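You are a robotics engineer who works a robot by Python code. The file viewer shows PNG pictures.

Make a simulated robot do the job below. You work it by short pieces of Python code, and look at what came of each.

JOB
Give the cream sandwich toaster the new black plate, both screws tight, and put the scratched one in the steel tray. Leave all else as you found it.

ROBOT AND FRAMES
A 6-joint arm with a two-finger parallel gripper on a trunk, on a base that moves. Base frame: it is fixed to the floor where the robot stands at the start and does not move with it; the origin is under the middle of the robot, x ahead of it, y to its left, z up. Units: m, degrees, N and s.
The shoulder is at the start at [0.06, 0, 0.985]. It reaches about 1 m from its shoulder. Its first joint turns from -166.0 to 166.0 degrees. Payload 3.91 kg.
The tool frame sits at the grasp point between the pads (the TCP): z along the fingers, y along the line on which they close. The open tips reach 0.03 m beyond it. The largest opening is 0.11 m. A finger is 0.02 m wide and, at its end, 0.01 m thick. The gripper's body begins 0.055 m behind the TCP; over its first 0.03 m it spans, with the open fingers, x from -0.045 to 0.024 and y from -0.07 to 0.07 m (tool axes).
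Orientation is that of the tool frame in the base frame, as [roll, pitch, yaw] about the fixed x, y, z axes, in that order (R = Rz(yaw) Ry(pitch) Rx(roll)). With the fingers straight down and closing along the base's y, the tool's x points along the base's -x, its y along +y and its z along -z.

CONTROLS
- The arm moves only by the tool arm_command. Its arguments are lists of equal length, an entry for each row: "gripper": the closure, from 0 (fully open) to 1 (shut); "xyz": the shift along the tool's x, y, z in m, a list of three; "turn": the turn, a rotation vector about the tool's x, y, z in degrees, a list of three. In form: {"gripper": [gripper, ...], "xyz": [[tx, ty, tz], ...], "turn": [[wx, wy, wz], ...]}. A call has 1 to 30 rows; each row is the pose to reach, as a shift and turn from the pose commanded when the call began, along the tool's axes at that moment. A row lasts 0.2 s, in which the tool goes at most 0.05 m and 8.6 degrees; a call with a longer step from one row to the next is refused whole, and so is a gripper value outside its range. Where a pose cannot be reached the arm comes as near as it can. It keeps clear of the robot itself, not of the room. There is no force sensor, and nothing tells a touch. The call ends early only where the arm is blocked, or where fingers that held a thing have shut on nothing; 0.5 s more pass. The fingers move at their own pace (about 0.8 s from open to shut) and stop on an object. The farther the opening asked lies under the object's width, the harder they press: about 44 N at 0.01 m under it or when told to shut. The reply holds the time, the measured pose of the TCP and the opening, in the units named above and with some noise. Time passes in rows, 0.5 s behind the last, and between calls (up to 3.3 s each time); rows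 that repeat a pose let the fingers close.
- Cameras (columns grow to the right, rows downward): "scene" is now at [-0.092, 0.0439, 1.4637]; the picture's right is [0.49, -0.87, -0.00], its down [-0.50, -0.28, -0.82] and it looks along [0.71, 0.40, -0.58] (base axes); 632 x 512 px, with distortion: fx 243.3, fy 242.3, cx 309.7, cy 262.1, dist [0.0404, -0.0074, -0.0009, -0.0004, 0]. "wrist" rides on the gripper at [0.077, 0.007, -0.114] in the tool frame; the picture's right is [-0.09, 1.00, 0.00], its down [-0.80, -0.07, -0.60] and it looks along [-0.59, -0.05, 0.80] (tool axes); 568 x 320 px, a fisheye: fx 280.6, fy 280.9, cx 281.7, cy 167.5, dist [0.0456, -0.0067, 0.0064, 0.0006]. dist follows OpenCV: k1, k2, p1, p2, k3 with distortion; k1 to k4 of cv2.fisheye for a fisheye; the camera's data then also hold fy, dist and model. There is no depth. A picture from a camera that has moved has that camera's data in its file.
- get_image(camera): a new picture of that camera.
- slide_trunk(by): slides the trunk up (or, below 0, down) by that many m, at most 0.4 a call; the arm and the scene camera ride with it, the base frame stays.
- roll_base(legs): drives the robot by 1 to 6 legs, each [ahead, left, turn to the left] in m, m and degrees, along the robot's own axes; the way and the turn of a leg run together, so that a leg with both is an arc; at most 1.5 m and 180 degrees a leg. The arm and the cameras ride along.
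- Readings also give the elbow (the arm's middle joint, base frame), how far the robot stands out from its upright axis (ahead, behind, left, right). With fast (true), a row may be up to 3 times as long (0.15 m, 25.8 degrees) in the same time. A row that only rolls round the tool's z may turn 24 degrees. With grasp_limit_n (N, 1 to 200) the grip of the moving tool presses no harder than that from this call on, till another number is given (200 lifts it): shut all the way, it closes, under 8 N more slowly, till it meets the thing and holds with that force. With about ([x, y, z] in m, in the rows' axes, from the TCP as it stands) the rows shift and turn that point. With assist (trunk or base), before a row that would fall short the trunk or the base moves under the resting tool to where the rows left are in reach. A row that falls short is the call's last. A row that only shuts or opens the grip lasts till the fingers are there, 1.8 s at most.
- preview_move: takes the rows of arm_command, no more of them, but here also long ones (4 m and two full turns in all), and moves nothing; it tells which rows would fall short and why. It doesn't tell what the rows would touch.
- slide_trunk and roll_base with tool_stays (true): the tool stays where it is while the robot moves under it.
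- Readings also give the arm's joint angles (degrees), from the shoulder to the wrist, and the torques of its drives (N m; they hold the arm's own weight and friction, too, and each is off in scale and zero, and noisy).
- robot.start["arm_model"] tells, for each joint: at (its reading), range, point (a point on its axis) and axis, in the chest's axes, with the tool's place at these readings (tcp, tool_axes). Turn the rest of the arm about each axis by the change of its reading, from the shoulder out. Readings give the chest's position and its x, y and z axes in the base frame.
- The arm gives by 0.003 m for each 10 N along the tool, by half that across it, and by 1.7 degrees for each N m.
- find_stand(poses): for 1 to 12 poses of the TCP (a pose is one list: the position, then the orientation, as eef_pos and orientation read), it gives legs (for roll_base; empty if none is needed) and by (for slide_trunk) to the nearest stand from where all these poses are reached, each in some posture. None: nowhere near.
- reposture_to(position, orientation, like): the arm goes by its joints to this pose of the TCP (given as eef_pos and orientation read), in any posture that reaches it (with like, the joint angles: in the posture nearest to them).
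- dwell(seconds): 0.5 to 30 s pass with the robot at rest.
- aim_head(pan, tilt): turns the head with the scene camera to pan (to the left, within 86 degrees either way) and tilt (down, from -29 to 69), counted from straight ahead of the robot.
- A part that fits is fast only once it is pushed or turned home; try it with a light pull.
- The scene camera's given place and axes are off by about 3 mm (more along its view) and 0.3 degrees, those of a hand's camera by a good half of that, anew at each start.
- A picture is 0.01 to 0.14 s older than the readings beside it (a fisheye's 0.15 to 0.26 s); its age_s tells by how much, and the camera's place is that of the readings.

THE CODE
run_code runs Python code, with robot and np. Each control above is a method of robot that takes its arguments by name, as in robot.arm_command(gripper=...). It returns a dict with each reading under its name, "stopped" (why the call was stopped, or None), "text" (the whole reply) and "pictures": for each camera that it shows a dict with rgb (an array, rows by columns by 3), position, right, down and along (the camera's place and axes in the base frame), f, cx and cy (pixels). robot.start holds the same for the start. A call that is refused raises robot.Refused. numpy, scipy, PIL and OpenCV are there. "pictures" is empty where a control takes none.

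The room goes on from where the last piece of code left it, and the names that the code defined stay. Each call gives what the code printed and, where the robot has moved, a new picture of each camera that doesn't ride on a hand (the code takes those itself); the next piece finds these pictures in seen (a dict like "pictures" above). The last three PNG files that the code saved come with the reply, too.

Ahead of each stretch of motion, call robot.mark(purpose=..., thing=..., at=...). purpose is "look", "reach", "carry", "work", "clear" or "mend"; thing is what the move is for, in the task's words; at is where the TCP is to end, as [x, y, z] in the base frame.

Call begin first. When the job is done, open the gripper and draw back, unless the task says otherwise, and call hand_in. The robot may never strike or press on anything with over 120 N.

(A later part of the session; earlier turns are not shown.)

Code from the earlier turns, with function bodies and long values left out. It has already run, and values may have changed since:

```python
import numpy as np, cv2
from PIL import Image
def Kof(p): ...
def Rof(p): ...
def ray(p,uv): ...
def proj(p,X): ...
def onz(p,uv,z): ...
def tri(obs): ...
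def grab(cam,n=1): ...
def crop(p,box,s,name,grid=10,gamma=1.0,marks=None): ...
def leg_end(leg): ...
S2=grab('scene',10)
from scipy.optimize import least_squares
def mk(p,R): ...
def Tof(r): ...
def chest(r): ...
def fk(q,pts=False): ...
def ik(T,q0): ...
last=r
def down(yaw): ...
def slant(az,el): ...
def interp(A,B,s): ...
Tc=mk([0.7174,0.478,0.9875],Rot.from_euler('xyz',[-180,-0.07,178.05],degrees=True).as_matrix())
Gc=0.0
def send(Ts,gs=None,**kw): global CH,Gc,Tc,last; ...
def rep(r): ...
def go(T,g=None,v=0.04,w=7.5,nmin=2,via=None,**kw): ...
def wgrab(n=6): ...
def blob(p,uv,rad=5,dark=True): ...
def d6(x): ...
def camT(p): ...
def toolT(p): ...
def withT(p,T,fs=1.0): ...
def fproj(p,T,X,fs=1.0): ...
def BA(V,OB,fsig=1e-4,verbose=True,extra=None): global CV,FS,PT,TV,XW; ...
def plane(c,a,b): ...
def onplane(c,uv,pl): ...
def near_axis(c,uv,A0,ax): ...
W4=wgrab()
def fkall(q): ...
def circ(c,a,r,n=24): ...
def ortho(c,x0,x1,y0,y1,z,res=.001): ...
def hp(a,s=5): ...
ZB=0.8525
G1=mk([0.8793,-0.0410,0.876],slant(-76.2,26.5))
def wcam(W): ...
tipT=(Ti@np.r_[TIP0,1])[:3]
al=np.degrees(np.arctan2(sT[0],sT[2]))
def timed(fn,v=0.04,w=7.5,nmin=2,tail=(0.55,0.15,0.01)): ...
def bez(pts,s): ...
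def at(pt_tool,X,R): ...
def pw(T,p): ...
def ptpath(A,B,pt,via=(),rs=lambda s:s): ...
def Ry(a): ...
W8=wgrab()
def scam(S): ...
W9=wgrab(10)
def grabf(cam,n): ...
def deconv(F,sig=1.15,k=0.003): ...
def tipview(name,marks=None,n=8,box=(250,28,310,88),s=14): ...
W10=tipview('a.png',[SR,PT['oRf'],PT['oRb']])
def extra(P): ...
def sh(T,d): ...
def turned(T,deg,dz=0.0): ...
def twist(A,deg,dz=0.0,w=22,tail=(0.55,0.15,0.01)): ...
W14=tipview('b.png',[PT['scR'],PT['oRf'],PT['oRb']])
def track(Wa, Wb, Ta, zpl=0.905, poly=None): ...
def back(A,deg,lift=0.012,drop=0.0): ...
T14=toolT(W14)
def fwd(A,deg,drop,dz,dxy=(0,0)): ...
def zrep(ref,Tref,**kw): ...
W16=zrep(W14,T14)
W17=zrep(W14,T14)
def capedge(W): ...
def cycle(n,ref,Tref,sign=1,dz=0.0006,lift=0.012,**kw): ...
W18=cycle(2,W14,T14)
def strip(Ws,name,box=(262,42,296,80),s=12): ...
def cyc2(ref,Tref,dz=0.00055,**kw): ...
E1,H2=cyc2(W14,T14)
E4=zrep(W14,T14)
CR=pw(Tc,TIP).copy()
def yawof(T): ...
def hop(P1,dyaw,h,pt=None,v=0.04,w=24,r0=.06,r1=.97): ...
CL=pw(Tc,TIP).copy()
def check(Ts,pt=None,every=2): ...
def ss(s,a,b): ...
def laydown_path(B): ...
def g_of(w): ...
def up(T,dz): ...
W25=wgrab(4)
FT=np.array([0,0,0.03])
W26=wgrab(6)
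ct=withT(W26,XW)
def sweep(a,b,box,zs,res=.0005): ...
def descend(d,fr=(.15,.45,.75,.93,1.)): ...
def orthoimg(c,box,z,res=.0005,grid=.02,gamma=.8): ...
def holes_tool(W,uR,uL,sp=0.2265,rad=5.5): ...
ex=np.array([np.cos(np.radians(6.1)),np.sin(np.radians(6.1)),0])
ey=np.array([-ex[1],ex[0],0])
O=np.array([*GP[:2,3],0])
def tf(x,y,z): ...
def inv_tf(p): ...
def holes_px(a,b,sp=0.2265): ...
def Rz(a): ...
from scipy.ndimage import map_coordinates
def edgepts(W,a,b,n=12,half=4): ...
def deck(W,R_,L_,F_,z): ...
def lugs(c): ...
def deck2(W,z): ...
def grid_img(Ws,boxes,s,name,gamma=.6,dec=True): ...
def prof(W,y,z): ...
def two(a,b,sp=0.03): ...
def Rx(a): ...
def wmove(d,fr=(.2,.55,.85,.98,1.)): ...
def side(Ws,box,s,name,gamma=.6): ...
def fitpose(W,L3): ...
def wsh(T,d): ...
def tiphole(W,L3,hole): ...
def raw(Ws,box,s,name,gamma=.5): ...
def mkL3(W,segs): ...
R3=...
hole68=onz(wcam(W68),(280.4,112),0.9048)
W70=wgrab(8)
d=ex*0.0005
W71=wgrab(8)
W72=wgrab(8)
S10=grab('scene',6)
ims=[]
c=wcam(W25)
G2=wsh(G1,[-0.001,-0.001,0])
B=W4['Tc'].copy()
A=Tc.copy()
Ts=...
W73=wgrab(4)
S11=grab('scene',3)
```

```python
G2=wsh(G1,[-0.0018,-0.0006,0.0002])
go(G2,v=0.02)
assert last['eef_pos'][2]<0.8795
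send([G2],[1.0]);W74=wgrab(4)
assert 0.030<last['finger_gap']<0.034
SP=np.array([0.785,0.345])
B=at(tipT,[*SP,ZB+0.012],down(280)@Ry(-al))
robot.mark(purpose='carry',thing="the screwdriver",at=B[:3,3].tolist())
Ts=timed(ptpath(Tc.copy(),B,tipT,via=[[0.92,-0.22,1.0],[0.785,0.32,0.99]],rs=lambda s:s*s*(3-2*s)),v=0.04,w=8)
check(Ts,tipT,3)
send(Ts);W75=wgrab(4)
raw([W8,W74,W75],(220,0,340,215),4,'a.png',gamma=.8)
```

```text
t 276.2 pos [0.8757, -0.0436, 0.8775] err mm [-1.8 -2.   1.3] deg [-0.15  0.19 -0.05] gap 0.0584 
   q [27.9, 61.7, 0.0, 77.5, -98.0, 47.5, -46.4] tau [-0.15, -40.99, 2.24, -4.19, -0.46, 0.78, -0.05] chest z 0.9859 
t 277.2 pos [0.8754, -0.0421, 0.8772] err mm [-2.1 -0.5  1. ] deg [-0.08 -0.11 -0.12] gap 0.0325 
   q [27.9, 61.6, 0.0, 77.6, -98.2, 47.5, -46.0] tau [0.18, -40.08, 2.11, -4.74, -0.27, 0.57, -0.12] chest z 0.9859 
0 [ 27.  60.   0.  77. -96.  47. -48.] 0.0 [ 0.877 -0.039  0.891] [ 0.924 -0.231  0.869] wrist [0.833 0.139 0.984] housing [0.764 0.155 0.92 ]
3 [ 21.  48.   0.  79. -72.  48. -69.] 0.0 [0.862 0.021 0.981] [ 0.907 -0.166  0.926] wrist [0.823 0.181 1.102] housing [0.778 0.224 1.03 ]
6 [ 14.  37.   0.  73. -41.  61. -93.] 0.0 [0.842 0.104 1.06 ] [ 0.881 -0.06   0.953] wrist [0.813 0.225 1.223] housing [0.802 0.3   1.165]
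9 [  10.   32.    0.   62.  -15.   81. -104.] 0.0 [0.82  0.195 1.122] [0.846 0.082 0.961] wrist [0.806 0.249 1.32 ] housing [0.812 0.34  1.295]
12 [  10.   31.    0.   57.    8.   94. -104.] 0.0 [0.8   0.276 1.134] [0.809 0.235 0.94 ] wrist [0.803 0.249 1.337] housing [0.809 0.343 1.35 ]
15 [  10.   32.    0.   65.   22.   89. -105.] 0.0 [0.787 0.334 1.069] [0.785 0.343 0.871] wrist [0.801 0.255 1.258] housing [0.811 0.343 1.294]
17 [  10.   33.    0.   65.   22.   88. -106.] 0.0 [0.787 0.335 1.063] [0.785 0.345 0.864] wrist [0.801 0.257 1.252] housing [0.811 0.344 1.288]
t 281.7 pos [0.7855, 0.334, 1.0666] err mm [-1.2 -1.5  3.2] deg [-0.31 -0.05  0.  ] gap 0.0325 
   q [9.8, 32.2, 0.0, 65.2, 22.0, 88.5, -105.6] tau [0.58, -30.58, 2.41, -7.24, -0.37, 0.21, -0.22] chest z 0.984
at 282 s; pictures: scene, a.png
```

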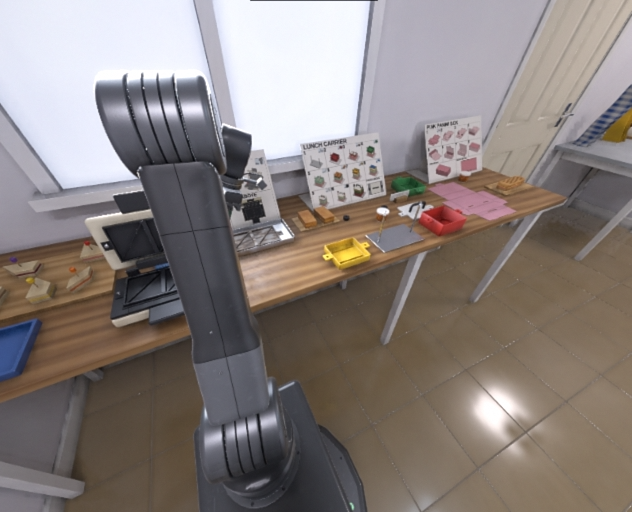

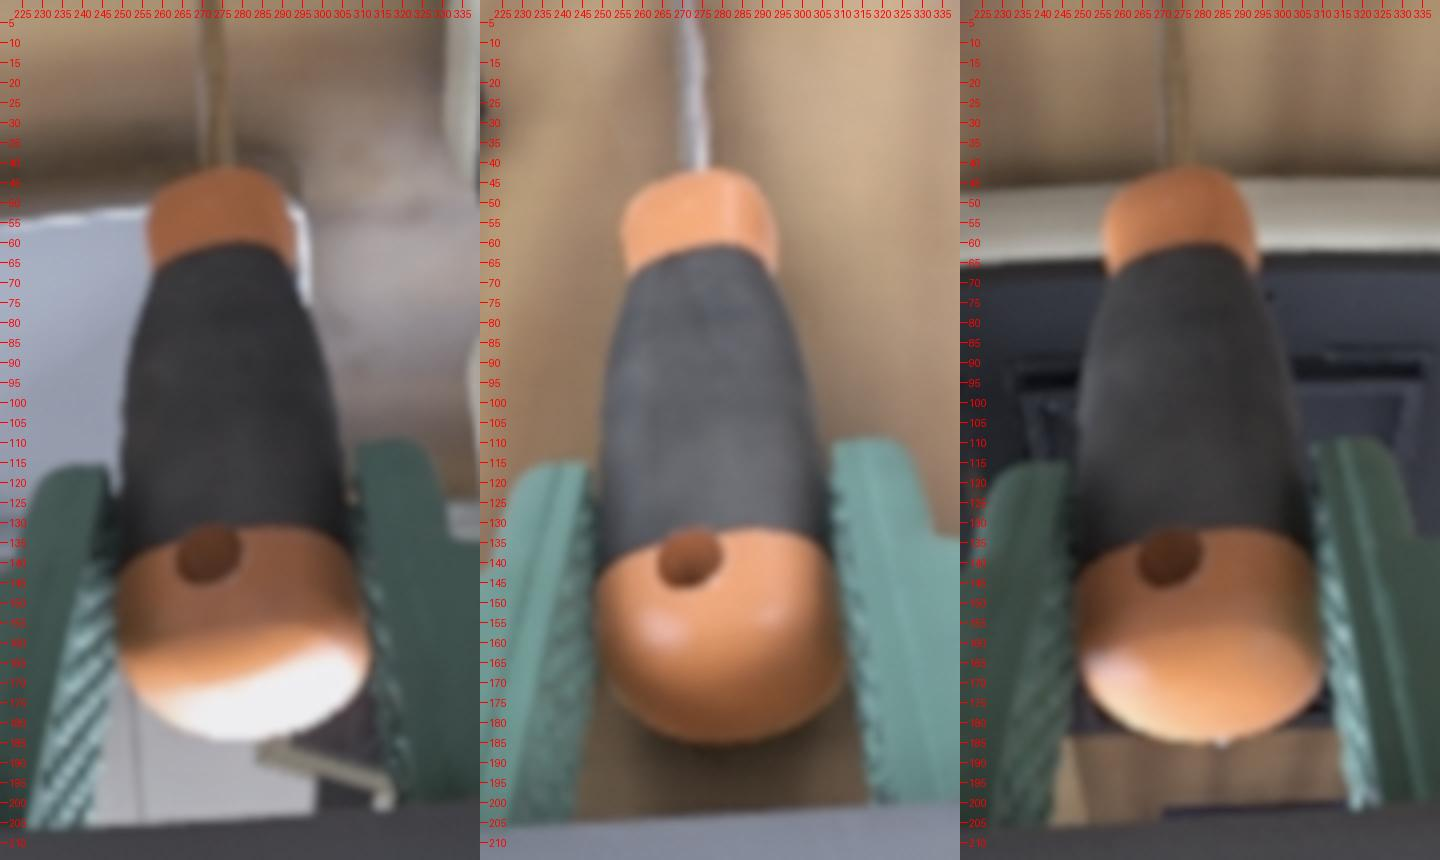

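```python
Pv=np.array([-0.0035,0,0.017]);A=Tc.copy();P0=pw(A,Pv)
E=at(Pv,P0-[0,0,0.0228],down(280));E[:2,3]=SP+[0,0.0005]
A1_=up(A,-0.019)
Ts=[interp(A,A1_,s) for s in (.3,.65,.9,1)]
f=ptpath(A1_,E,Pv);Ts+=[f(s) for s in (.06,.2,.38,.56,.74,.88,.97,1)]
Ts+=[up(E,-dz) for dz in (.002,.0035,.0038)]
robot.mark(purpose='work',thing="the screwdriver (bring it in line with the hand)",at=Ts[-1][:3,3].tolist())
send(Ts,grasp_limit_n=5)
W76=wgrab(8);raw([W9,W76],(225,40,335,200),6,'a.png',gamma=.8);print(capedge(W9),capedge(W76),toolT(W76)[:3,3])
```

```text
t 284.8 pos [0.7841, 0.3442, 1.0445] err mm [-0.9 -1.3  5. ] deg [ 0.02 -0.1   0.4 ] gap 0.0325 
   q [-0.5, 29.9, 0.0, 74.0, 0.0, 76.1, -93.7] tau [0.22, -25.39, 2.59, -5.42, -0.69, -0.07, -0.04] chest z 0.984 
(np.float64(124.5), np.float64(87.36)) (np.float64(124.0), np.float64(86.36)) [0.7838 0.3436 1.0441]
at 285 s; pictures: scene, a.png
```

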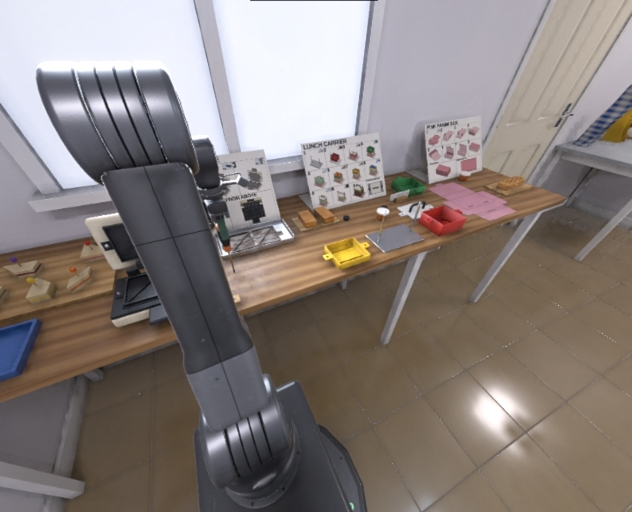

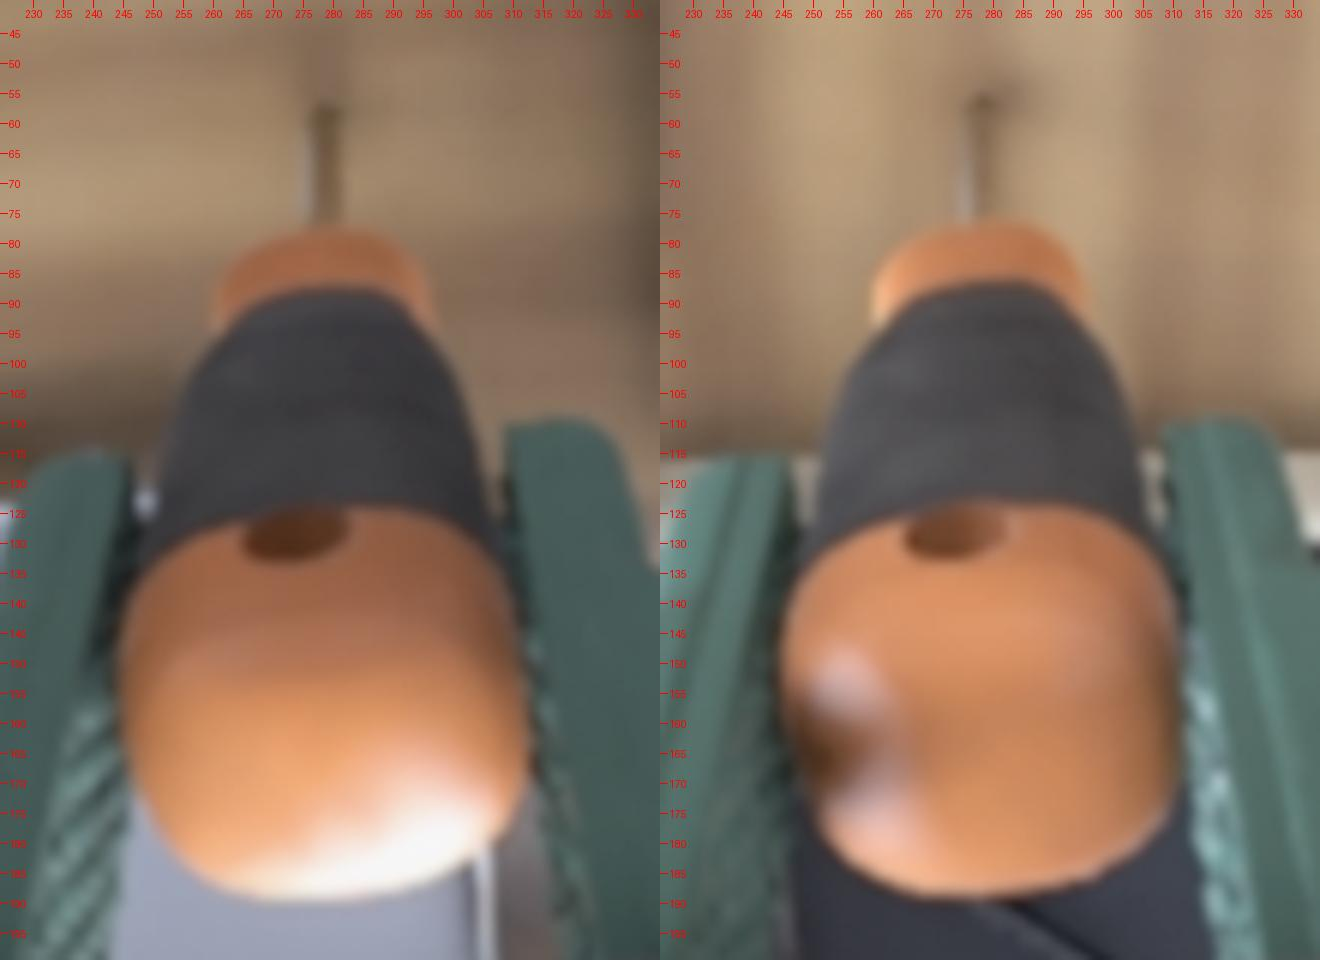

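```python
TIP=np.array([-0.0006,-0.002,0.1905])
B=at(TIP,[CR[0],CR[1]-.0005,0.9185],down(358))
robot.mark(purpose='reach',thing="the right screw",at=B[:3,3].tolist())
A=Tc.copy()
Ts=[up(A,.001),up(A,.0015)]+timed(ptpath(up(A,.0015),B,TIP,via=[[*SP,0.97],[*CR[:2],0.975]],rs=lambda s:np.clip((s-.04)/.85,0,1)),v=0.025,w=14,tail=(.65,.3,.1,.02,.002))
print(np.array([pw(T,TIP) for T in Ts]))
send(Ts,grasp_limit_n=200,fast=True)
W77=wgrab(10);side([W10,W77],(258,38,300,90),16,'a.png',gamma=.75);print(capedge(W10),capedge(W77),proj(wcam(W77),hole68+[0,0,.008]),proj(ct,TIP))
crop(W77,(0,0,568,320),2,'b.png',grid=50,gamma=.7)
```

```text
[[0.7869 0.3464 0.85  ]
 [0.7869 0.3464 0.8505]
 [0.7867 0.3465 0.86  ]
 [0.786  0.3479 0.8789]
 [0.7846 0.3525 0.9021]
 [0.7823 0.3612 0.9241]
 [0.7788 0.3756 0.9427]
 [0.7746 0.3937 0.9525]
 [0.7707 0.4108 0.9516]
 [0.7677 0.4238 0.941 ]
 [0.7666 0.4288 0.9284]
 [0.7664 0.4296 0.9214]
 [0.7664 0.4297 0.919 ]
 [0.7664 0.4297 0.9185]
 [0.7664 0.4297 0.9185]]
t 287.9 pos [0.7672, 0.4274, 1.1094] err mm [ 0.3 -0.2  0.4] deg [ 0.3  -0.01 -0.  ] gap 0.0312 
   q [-10.0, 25.7, 0.0, 68.8, 0.2, 85.5, -161.8] tau [-0.54, -26.88, 2.57, -7.56, -0.96, 0.06, -0.07] chest z 0.9853 
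(np.float64(125.56), np.float64(88.32)) (np.float64(125.55), np.float64(87.68)) [278.9648  56.6333] [278.0125  57.4908]
at 288 s; pictures: scene, a.png, b.png
```

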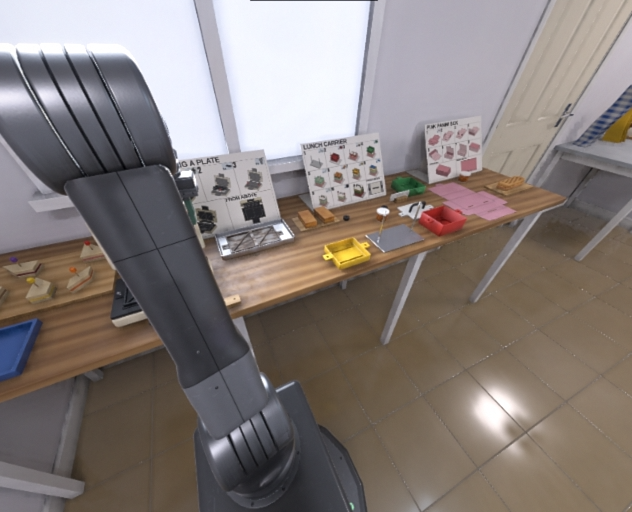

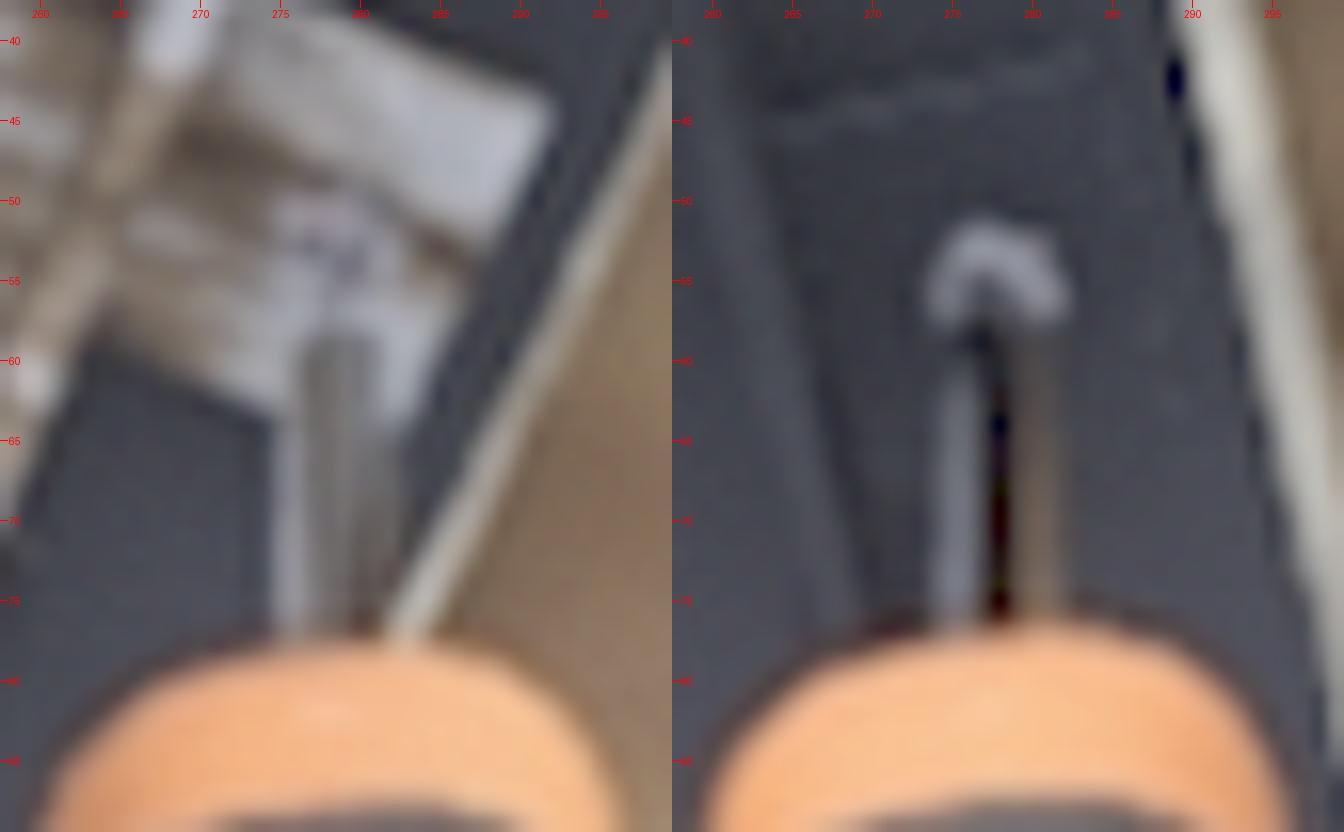

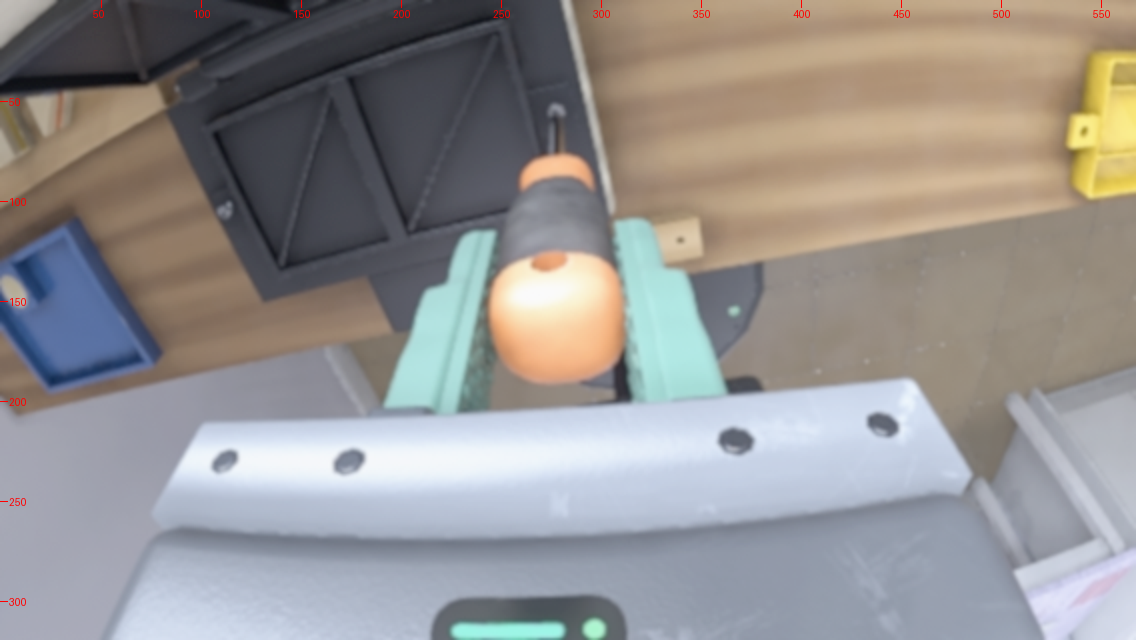

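```python
def track(Wa,Wb,Ta):
    def nrm(W):
        g=np.log(W['rgb'].astype(np.float32).mean(2)+8);g=cv2.GaussianBlur(g,(0,0),.8);return g-cv2.GaussianBlur(g,(0,0),4)
    ga,gb=nrm(Wa),nrm(Wb);mask=np.ones(ga.shape,bool);mask[178:]=0;mask[98:,180:376]=0;mask[66:,243:314]=0;mask[46:,264:294]=0;mask[:7]=0;mask[:,:8]=0;mask[:,-8:]=0
    gy,gx=np.gradient(ga);mask&=np.hypot(gx,gy)>0.012
    v,u=np.nonzero(mask);ca=withT(Wa,Ta@XW);uv=np.c_[u,v];D=ray(ca,uv);k=D[:,2]<-.35;uv=uv[k]
    X1=onz(ca,uv,.904);X0_=onz(ca,uv,.86);a=(X1-O)@ex;b=(X1-O)@ey;a0=(X0_-O)@ex
    on=(np.abs(b)<.138)&(a>-.085)&(a<.075);ben=(np.abs(b)>.15)&(a0>-.13)&(a0<.07)
    X=np.where(on[:,None],X1,X0_)[on|ben];uv=uv[on|ben];ref=ga[uv[:,1],uv[:,0]]
    Tb=Ta@np.linalg.inv(toolT(Wa))@toolT(Wb)
    def f(x):
        p=fproj(Wb,Tb@d6(x)@XW,X);return np.r_[(map_coordinates(gb,[p[:,1],p[:,0]],order=1,mode='nearest')-ref)/.02,x/[2,2,2,.2,.2,.2]]
    s=least_squares(f,np.zeros(6),loss='soft_l1')
    return Tb@d6(s.x),len(X),np.median(np.abs(s.fun))
for W in (W16,W17,W18,E1,E4): T,n,e=track(W14,W,T14);print(((pw(T,TIP)-pw(T14,TIP))*1e3).round(2),n,e)
TIP=np.array([-0.001,-0.002,0.19])
robot.mark(purpose='work',thing="the right screw (drive in)",at=(Tc[:3,3]-[0,0,.012]).tolist())
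drop=pw(Tc,TIP)[2]-0.9056
Ts=fwd(Tc,-300,drop,-0.00053,dxy=(.0002,0));Ts.insert(3,Ts[2])
send(Ts,fast=True);W78=wgrab(6);T78=toolT(W78)
side([W78],(258,38,300,90),16,'a.png',gamma=.75)
```

```text
[-0.12  0.03  0.58] 31080 0.4765734076499939
[ 0.03 -0.04  1.13] 31080 0.49235452711582184
[0.17 0.16 2.1 ] 31080 0.43757155537605286
[-0.06 -0.08  2.9 ] 31080 0.5147656500339508
[-0.32 -0.7   3.26] 31080 0.4647469222545624
t 292.4 pos [0.7675, 0.429, 1.1006] err mm [-0.9 -0.5  5.5] deg [ 0.17 -0.11  0.  ] gap 0.0312 
   q [-10.2, 26.1, 0.0, 69.8, 0.0, 83.8, 138.3] tau [-0.04, -21.08, 2.65, -4.69, -0.4, -0.14, -0.09] chest z 0.985
at 292 s; pictures: scene, a.png
```

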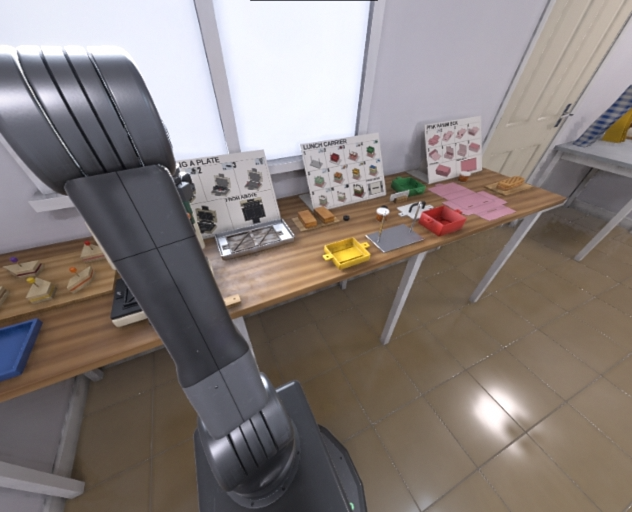

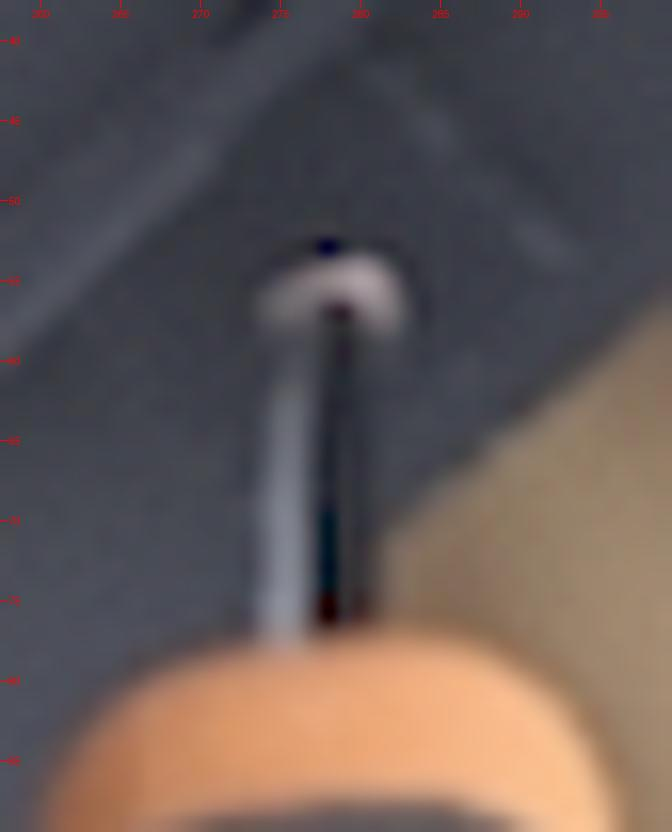

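```python
robot.mark(purpose="work",thing="right screw",at=Tc[:3,3].tolist())
W79=cycle(2,W78,T78,sign=-1,dz=0.00053)
side([W78,W79],(258,38,300,90),10,'a.png')
```

```text
t 296.7 pos [0.7637, 0.429, 1.1017] err mm [-3.4  1.4  6.6] deg [-0.  -0.1  0.1] gap 0.0312 
   q [-10.1, 26.0, 0.0, 69.9, 0.1, 84.0, -161.9] tau [0.12, -20.46, 2.67, -4.42, -0.47, -0.08, -0.21] chest z 0.9852 
t 300.5 pos [0.7685, 0.4304, 1.0994] err mm [0.1 0.9 4.9] deg [ 0.08 -0.05 -0.1 ] gap 0.0312 
   q [-10.2, 26.3, 0.0, 69.6, 0.1, 84.0, 138.3] tau [-0.43, -21.15, 2.66, -4.62, -0.71, 0.0, 0.0] chest z 0.985 
   tracked tip - ref mm [-0.15  0.48 -1.31] 7234 0.5
   cap (np.float64(125.72), np.float64(87.76))
t 304.7 pos [0.7669, 0.4283, 1.1011] err mm [-0.2  0.7  6.6] deg [ 0.1 -0.  -0.1] gap 0.0312 
   q [-10.1, 26.2, 0.0, 69.7, 0.1, 84.2, -161.7] tau [1.16, -18.88, 2.26, -3.49, -0.56, -0.37, -0.12] chest z 0.9852 
t 308.4 pos [0.7665, 0.4292, 1.099] err mm [-1.9 -0.3  5. ] deg [ 0.03 -0.14  0.2 ] gap 0.0312 
   q [-10.3, 26.2, 0.0, 70.0, 0.0, 83.6, 138.2] tau [0.01, -21.52, 2.8, -3.79, -0.81, 0.18, -0.15] chest z 0.985 
   tracked tip - ref mm [-0.39  0.77 -1.86] 7234 0.52
   cap (np.float64(125.66), np.float64(87.92))
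at 308 s; pictures: scene, a.png
```

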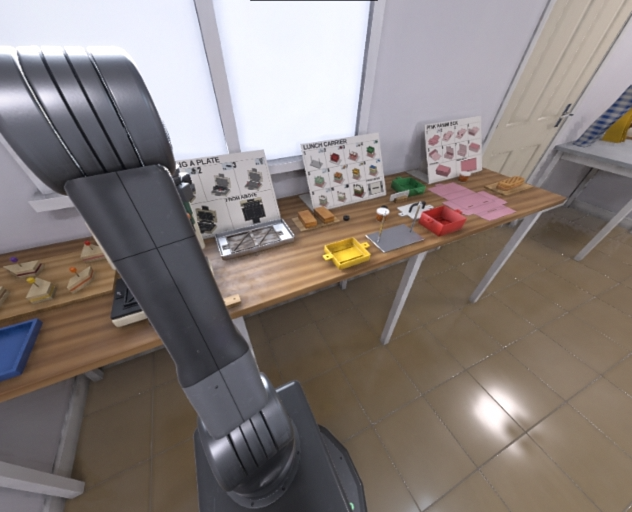

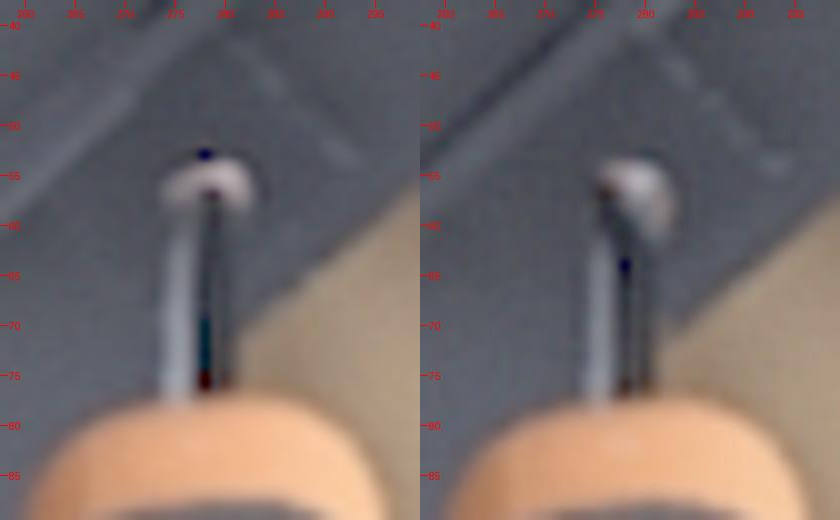

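```python
W80=cycle(3,W78,T78,sign=-1,dz=0.00053)
side([W78,W79,W80],(258,38,300,90),8,'a.png')
```

```text
t 312.5 pos [0.7656, 0.4274, 1.1005] err mm [-1.5 -0.2  6.5] deg [ 0.1 -0.1  0. ] gap 0.0312 
   q [-10.1, 26.0, 0.0, 70.0, 0.2, 83.8, -161.9] tau [-0.17, -17.14, 2.32, -3.58, -0.47, -0.02, -0.08] chest z 0.9852 
t 316.4 pos [0.7678, 0.4299, 1.0984] err mm [-0.6  0.4  4.9] deg [ 0.45 -0.04  0.  ] gap 0.0311 
   q [-10.1, 26.3, 0.0, 69.9, 0.4, 83.6, 138.1] tau [0.37, -20.16, 2.48, -4.54, -0.53, 0.06, -0.11] chest z 0.985 
   tracked tip - ref mm [ 0.19  0.86 -1.83] 7234 0.53
   cap (np.float64(125.85), np.float64(88.07))
t 320.8 pos [0.7653, 0.4272, 1.0998] err mm [-1.8 -0.4  6.3] deg [ 0.2  -0.11  0.3 ] gap 0.0311 
   q [-10.0, 26.0, 0.0, 70.1, 0.2, 83.6, -162.2] tau [-0.41, -19.16, 2.46, -4.12, -0.59, 0.11, -0.06] chest z 0.9851 
t 324.6 pos [0.7673, 0.4307, 1.0986] err mm [-1.1  1.2  5.6] deg [ 0.37 -0.35 -0.  ] gap 0.0308 
   q [-10.2, 26.1, 0.0, 70.2, 0.3, 83.2, 138.2] tau [-0.07, -22.5, 2.69, -4.86, -0.9, 0.18, -0.16] chest z 0.9849 
   tracked tip - ref mm [ 0.51  1.26 -2.21] 7234 0.47
   cap (np.float64(125.75), np.float64(88.26))
t 328.9 pos [0.7664, 0.4283, 1.0983] err mm [-0.7  0.7  5.3] deg [ 0.2  -0.01  0.  ] gap 0.0308 
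   q [-10.1, 26.1, 0.0, 70.1, 0.1, 83.6, -161.9] tau [-0.17, -19.27, 2.94, -4.15, -0.7, 0.29, -0.05] chest z 0.9851 
t 332.6 pos [0.7671, 0.4308, 1.0975] err mm [-1.3  1.3  5.1] deg [ 0.12 -0.19 -0.1 ] gap 0.0308 
   q [-10.3, 26.2, 0.0, 70.1, 0.1, 83.4, 138.4] tau [0.22, -22.48, 2.26, -5.09, -1.08, 0.05, -0.08] chest z 0.9849 
   tracked tip - ref mm [ 0.17  0.95 -3.41] 7234 0.5
   cap (np.float64(125.92), np.float64(88.22))
at 333 s; pictures: scene, a.png
```

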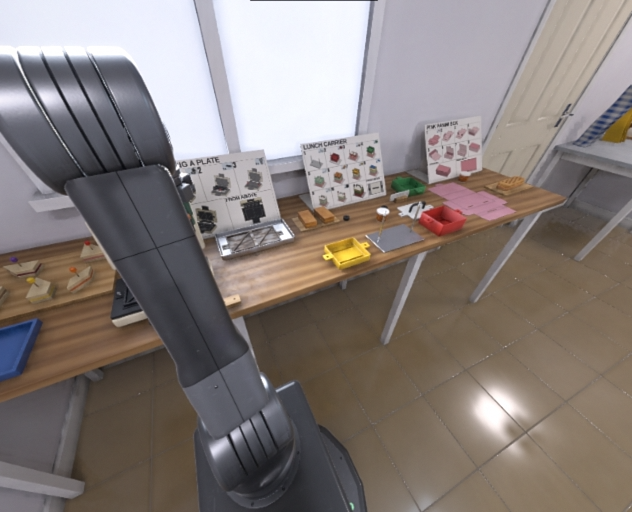

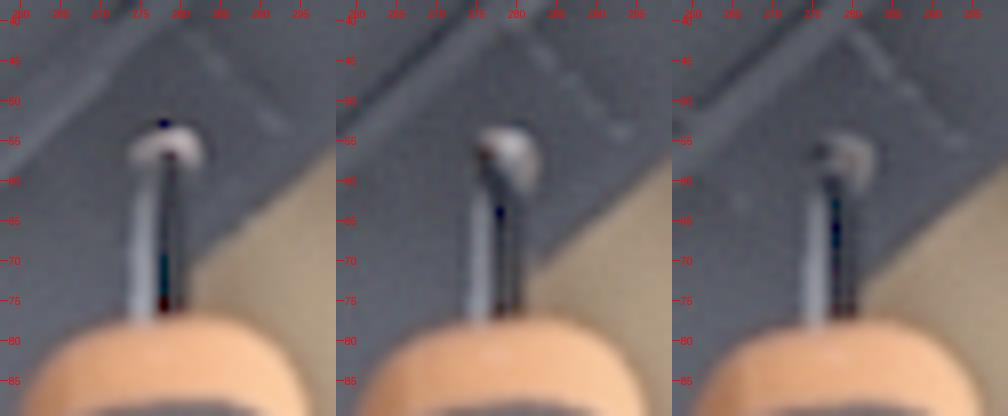

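```python
W80=wgrab(16)
side([W78,W79,W80],(266,46,292,82),14,'a.png',gamma=.8)
Image.fromarray(np.clip(W80['rgb'],0,255).astype(np.uint8)).resize((1136,640),Image.LANCZOS).save('b.png')
for W in (W78,W79,W80):
    a=W['rgb'].astype(float)
    print('shaft',a[64:70,270:286].mean((0,2)).round(0))
    p=(a[84:88,255:302,0]-a[84:88,255:302,2]).mean(0);print(p.round(0))
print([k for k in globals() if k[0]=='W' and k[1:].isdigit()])
```

```text
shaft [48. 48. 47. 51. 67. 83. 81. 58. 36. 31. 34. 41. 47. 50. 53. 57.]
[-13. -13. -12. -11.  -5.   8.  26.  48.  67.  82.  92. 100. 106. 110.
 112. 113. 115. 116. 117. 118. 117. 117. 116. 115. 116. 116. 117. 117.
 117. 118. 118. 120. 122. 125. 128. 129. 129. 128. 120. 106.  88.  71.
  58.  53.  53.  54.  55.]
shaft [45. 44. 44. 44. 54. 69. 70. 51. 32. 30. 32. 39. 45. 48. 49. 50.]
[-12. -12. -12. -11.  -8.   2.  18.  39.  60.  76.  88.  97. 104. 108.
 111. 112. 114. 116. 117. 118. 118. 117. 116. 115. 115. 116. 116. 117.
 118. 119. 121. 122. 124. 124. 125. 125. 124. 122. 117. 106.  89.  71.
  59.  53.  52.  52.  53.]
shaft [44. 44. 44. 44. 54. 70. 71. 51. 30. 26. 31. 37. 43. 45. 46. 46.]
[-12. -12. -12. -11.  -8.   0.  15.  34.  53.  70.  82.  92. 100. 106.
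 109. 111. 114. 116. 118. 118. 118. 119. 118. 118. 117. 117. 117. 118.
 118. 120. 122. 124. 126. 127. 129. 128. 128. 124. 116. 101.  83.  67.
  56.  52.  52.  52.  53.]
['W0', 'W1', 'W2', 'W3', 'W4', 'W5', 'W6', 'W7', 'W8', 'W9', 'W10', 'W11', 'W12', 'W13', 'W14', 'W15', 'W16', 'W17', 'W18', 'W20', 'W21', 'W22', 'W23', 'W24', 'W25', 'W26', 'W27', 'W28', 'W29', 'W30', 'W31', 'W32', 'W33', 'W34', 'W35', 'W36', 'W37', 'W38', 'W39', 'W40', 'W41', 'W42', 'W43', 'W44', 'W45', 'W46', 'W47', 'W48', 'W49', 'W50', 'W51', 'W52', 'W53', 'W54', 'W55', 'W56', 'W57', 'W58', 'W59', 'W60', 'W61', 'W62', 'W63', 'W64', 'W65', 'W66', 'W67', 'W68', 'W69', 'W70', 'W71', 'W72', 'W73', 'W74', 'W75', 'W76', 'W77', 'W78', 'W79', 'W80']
at 333 s; pictures: a.png, b.png
```

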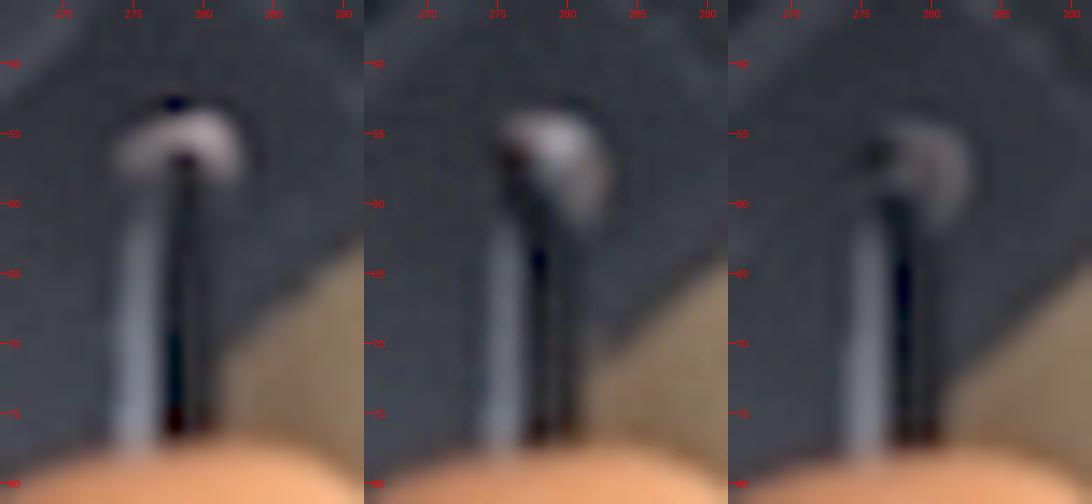

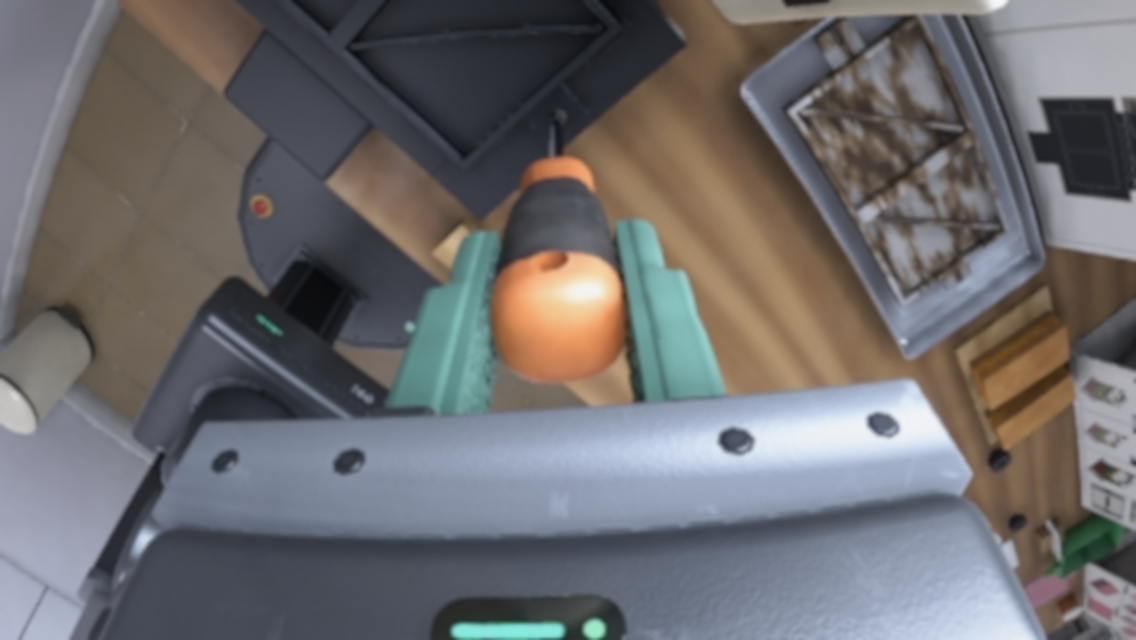

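```python
print(CL,CR,pw(Tc,TIP),yawof(Tc))
Ts=hop([*CL[:2],0.9185],323,0.955)
print(len(Ts));check(Ts,TIP,1)
```

```text
[0.7432 0.6564 0.9054] [0.7664 0.4302 0.9059] [0.7662 0.4297 0.9024] 57.99999999999999
17
0 [-10.  27.   0.  69.   0.  85. 136.] 0.0 [0.768 0.43  1.105] [0.766 0.43  0.915] wrist [0.768 0.43  1.31 ] housing [0.742 0.521 1.31 ]
1 [-10.  26.   0.  68.   0.  86. 117.] 0.0 [0.768 0.432 1.114] [0.766 0.431 0.924] wrist [0.768 0.432 1.319] housing [0.741 0.523 1.319]
2 [-11.  26.   0.  67.   0.  87.  93.] 0.0 [0.767 0.436 1.122] [0.766 0.435 0.932] wrist [0.767 0.436 1.327] housing [0.739 0.527 1.327]
3 [-12.  26.   0.  66.   0.  88.  70.] 0.0 [0.766 0.444 1.129] [0.765 0.442 0.939] wrist [0.766 0.444 1.334] housing [0.737 0.534 1.334]
4 [-13.  26.   0.  65.   0.  89.  48.] 0.0 [0.764 0.455 1.134] [0.764 0.453 0.944] wrist [0.764 0.455 1.339] housing [0.733 0.545 1.339]
5 [-15.  26.   0.  64.   0.  90.  25.] 0.0 [0.761 0.47  1.137] [0.762 0.468 0.947] wrist [0.761 0.47  1.342] housing [0.728 0.559 1.342]
6 [-17.  26.   0.  64.   0.  90.   4.] 0.0 [0.759 0.488 1.139] [0.76  0.487 0.949] wrist [0.759 0.488 1.344] housing [0.722 0.576 1.344]
7 [-19.  27.   0.  63.   0.  90. -18.] 0.0 [0.756 0.51  1.14 ] [0.758 0.509 0.95 ] wrist [0.756 0.51  1.345] housing [0.715 0.596 1.345]
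8 [-22.  27.   0.  62.   0.  91. -39.] 0.0 [0.753 0.534 1.139] [0.756 0.535 0.949] wrist [0.753 0.534 1.344] housing [0.709 0.618 1.344]
9 [-24.  28.   0.  61.   0.  91. -60.] 0.0 [0.751 0.56  1.137] [0.753 0.561 0.947] wrist [0.751 0.56  1.342] housing [0.703 0.642 1.342]
10 [-27.  30.   0.  59.   0.  91. -82.] 0.0 [0.749 0.587 1.134] [0.75  0.588 0.944] wrist [0.749 0.587 1.339] housing [0.697 0.666 1.339]
11 [ -29.   31.    0.   58.    0.   91. -103.] 0.0 [0.747 0.611 1.13 ] [0.748 0.614 0.94 ] wrist [0.747 0.612 1.335] housing [0.692 0.689 1.335]
12 [ -31.   33.    0.   57.    0.   91. -125.] 0.0 [0.746 0.633 1.125] [0.745 0.635 0.935] wrist [0.746 0.633 1.33 ] housing [0.688 0.708 1.33 ]
13 [ -33.   34.    0.   56.    0.   90. -148.] 0.0 [0.745 0.648 1.118] [0.744 0.65  0.928] wrist [0.745 0.648 1.323] housing [0.686 0.723 1.323]
14 [ -33.   34.    0.   56.    0.   90. -161.] 0.0 [0.745 0.653 1.113] [0.743 0.655 0.923] wrist [0.745 0.653 1.318] housing [0.685 0.727 1.318]
15 [ -33.   34.    0.   56.    0.   89. -162.] 0.0 [0.745 0.655 1.109] [0.743 0.656 0.919] wrist [0.745 0.655 1.314] housing [0.685 0.729 1.314]
16 [ -33.   34.    0.   56.    0.   89. -162.] 0.0 [0.745 0.655 1.108] [0.743 0.656 0.919] wrist [0.745 0.655 1.314] housing [0.685 0.729 1.313]
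at 333 s; pictures: none, as the robot has not moved
```

```python
TR_end=Tc.copy()
robot.mark(purpose="reach",thing="left screw",at=Ts[-1][:3,3].tolist())
send(Ts,fast=True)
W81=wgrab(12)
side([W77,W81],(262,42,296,84),14,'a.png',gamma=.7)
print(capedge(W81))
```

```text
t 336.3 pos [0.7441, 0.6566, 1.1105] err mm [-0.8  1.7  2. ] deg [0.  0.  0.1] gap 0.0308 
   q [-33.3, 33.9, 0.0, 56.6, 0.0, 89.4, -161.8] tau [0.67, -32.32, 2.21, -7.7, -0.92, 0.05, -0.01] chest z 0.9852 
(np.float64(126.18), np.float64(88.25))
at 336 s; pictures: scene, a.png
```

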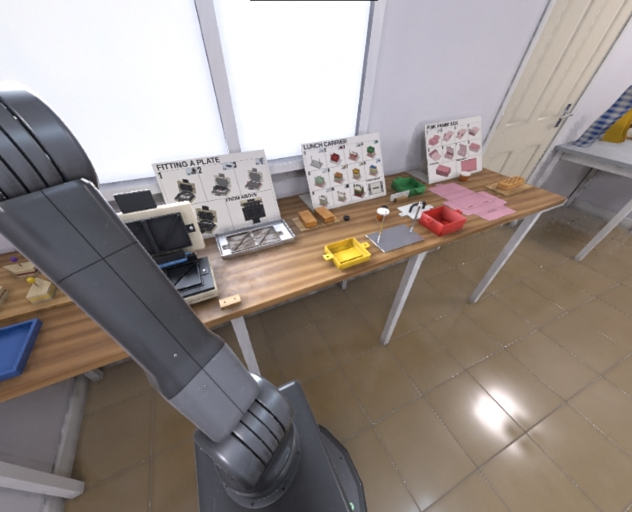

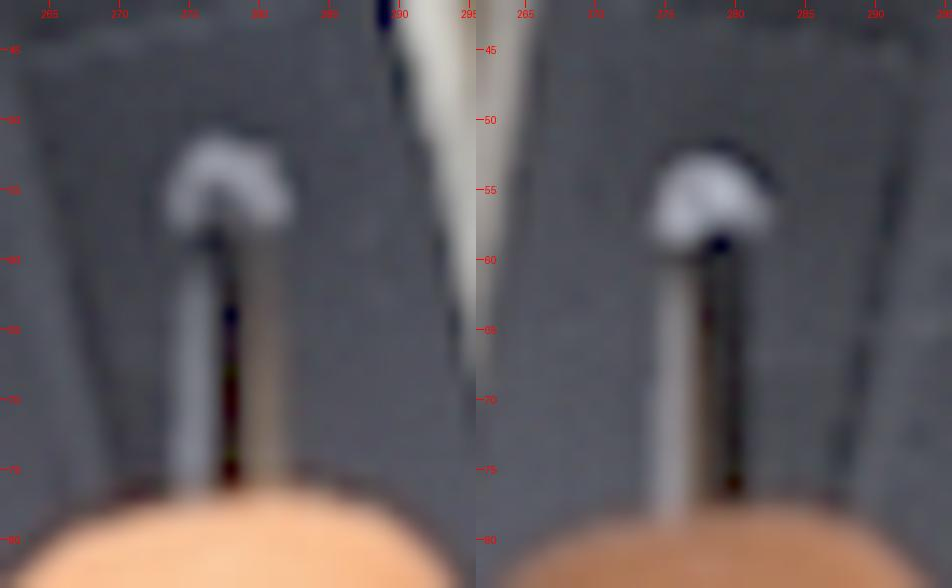

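```python
Ts=fwd(Tc,-300,0.9185-0.9056,-0.00053)
robot.mark(purpose="work",thing="left screw",at=Ts[-1][:3,3].tolist())
send(Ts,fast=True)
W82=wgrab(12);T82=toolT(W82)
print(capedge(W82),pw(T82,TIP))
W83=cycle(1,W82,T82,sign=-1,dz=0.00053)
side([W81,W82,W83],(262,42,296,84),10,'a.png',gamma=.7)
```

```text
t 340.5 pos [0.744, 0.6577, 1.101] err mm [-1.3  0.6  5.9] deg [0.21 0.07 0.  ] gap 0.0308 
   q [-33.3, 34.4, 0.0, 57.4, 0.2, 88.1, 138.3] tau [-0.15, -24.72, 2.55, -4.97, -0.36, -0.19, -0.12] chest z 0.9853 
(np.float64(126.3), np.float64(88.18)) [0.7408 0.6571 0.911 ]
t 344.7 pos [0.7437, 0.6563, 1.1015] err mm [-1.2  1.4  6.4] deg [ 0.   0.  -0.1] gap 0.0308 
   q [-33.2, 34.2, 0.0, 57.7, 0.1, 88.0, -161.7] tau [0.53, -23.49, 2.37, -3.67, -0.4, -0.39, -0.13] chest z 0.9849 
t 348.3 pos [0.7438, 0.6591, 1.1003] err mm [-1.5  2.   5.8] deg [0.31 0.05 0.3 ] gap 0.0308 
   q [-33.3, 34.4, 0.0, 57.6, 0.2, 87.9, 138.1] tau [0.48, -25.41, 2.61, -4.72, -0.46, -0.13, -0.05] chest z 0.9847 
   tracked tip - ref mm [ 0.12  0.25 -0.39] 4040 0.55
   cap (np.float64(126.3), np.float64(88.39))
at 348 s; pictures: scene, a.png
```

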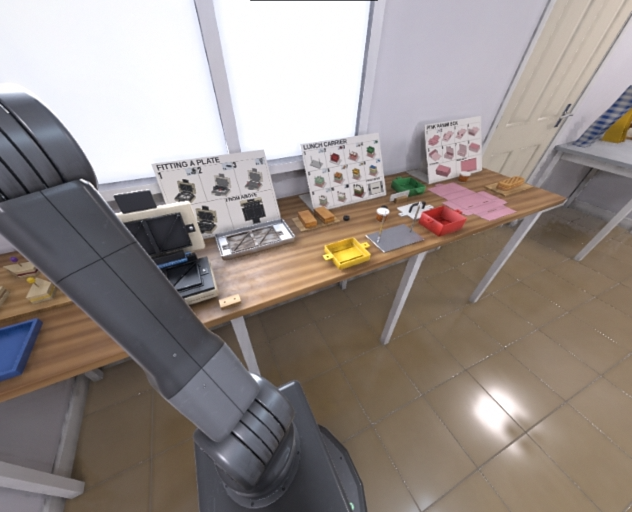

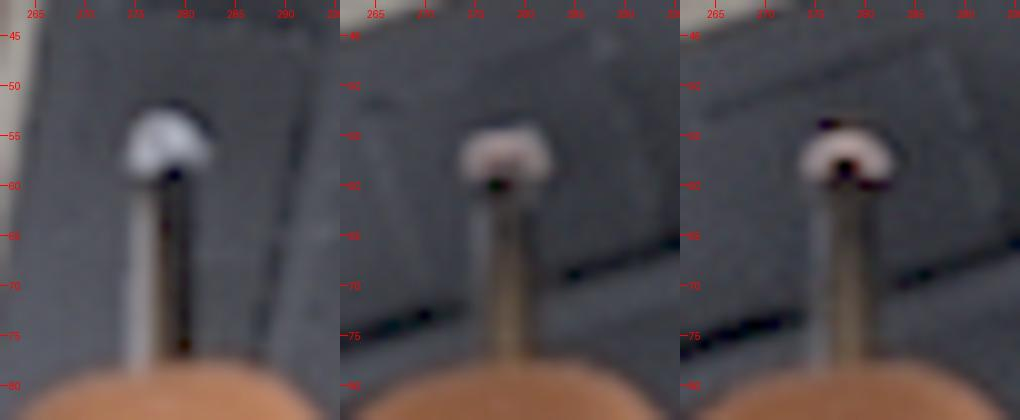

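```python
W84=cycle(4,W82,T82,sign=-1,dz=0.00053)
side([W82,W83,W84],(262,42,296,84),10,'a.png',gamma=.7)
side([W78,W80,W82,W84],(235,70,325,200),3,'b.png',gamma=.9)
```

```text
t 352.6 pos [0.7429, 0.6565, 1.0998] err mm [-2.   1.6  5.3] deg [ 0.17 -0.15  0.  ] gap 0.0308 
   q [-33.3, 34.1, 0.0, 58.0, 0.0, 87.7, -161.7] tau [-0.91, -22.12, 2.66, -4.38, -0.25, 0.15, -0.09] chest z 0.9849 
t 356.2 pos [0.7436, 0.6592, 1.1] err mm [-1.7  2.1  6. ] deg [-0.08  0.11 -0.  ] gap 0.0308 
   q [-33.5, 34.5, 0.0, 57.5, 0.0, 88.0, 138.5] tau [0.04, -26.03, 2.6, -4.94, -0.67, -0.29, -0.11] chest z 0.9847 
   tracked tip - ref mm [ 0.16  0.29 -1.41] 4040 0.5
   cap (np.float64(126.33), np.float64(88.43))
t 360.6 pos [0.7438, 0.6567, 1.1001] err mm [-1.1  1.8  6.1] deg [-0.19 -0.07  0.2 ] gap 0.0308 
   q [-33.3, 34.2, 0.0, 57.9, -0.1, 87.8, -161.7] tau [-0.6, -23.34, 2.32, -3.99, -0.3, 0.01, -0.12] chest z 0.9848 
t 364.2 pos [0.7439, 0.6589, 1.0983] err mm [-1.4  1.8  4.8] deg [0.21 0.07 0.2 ] gap 0.0308 
   q [-33.3, 34.4, 0.0, 57.7, 0.2, 87.8, 138.1] tau [0.38, -25.19, 2.59, -4.94, -0.45, -0.33, -0.1] chest z 0.9847 
   tracked tip - ref mm [ 0.18  0.39 -1.87] 4040 0.56
   cap (np.float64(126.37), np.float64(88.48))
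t 368.4 pos [0.7432, 0.6555, 1.0999] err mm [-1.7  0.6  6.4] deg [0.09 0.04 0.1 ] gap 0.0308 
   q [-33.2, 34.2, 0.0, 58.0, 0.0, 87.7, -161.7] tau [-0.9, -21.54, 2.4, -4.72, -0.2, -0.21, -0.03] chest z 0.9849 
t 372.0 pos [0.744, 0.6585, 1.0979] err mm [-1.3  1.4  4.9] deg [0.31 0.05 0.3 ] gap 0.0308 
   q [-33.3, 34.4, 0.0, 57.9, 0.2, 87.6, 138.2] tau [0.22, -27.18, 2.27, -5.31, -0.79, -0.25, -0.09] chest z 0.9847 
   tracked tip - ref mm [ 0.09  0.51 -2.36] 4040 0.56
   cap (np.float64(126.41), np.float64(88.5))
t 376.1 pos [0.7444, 0.655, 1.0993] err mm [-0.5  0.1  6.3] deg [-0.11 -0.26  0.3 ] gap 0.0308 
   q [-33.4, 34.1, 0.0, 58.3, -0.2, 87.4, -161.7] tau [0.71, -25.31, 2.53, -3.64, -0.23, 0.19, -0.04] chest z 0.9849 
t 379.8 pos [0.744, 0.6586, 1.0971] err mm [-1.3  1.5  4.7] deg [0.02 0.1  0.1 ] gap 0.0308 
   q [-33.4, 34.6, 0.0, 57.7, 0.1, 87.7, 138.4] tau [-0.29, -25.18, 2.48, -5.09, -0.63, -0.23, -0.07] chest z 0.9847 
   tracked tip - ref mm [ 0.17  0.34 -3.7 ] 4040 0.53
   cap (np.float64(126.46), np.float64(88.56))
at 380 s; pictures: scene, a.png, b.png
```

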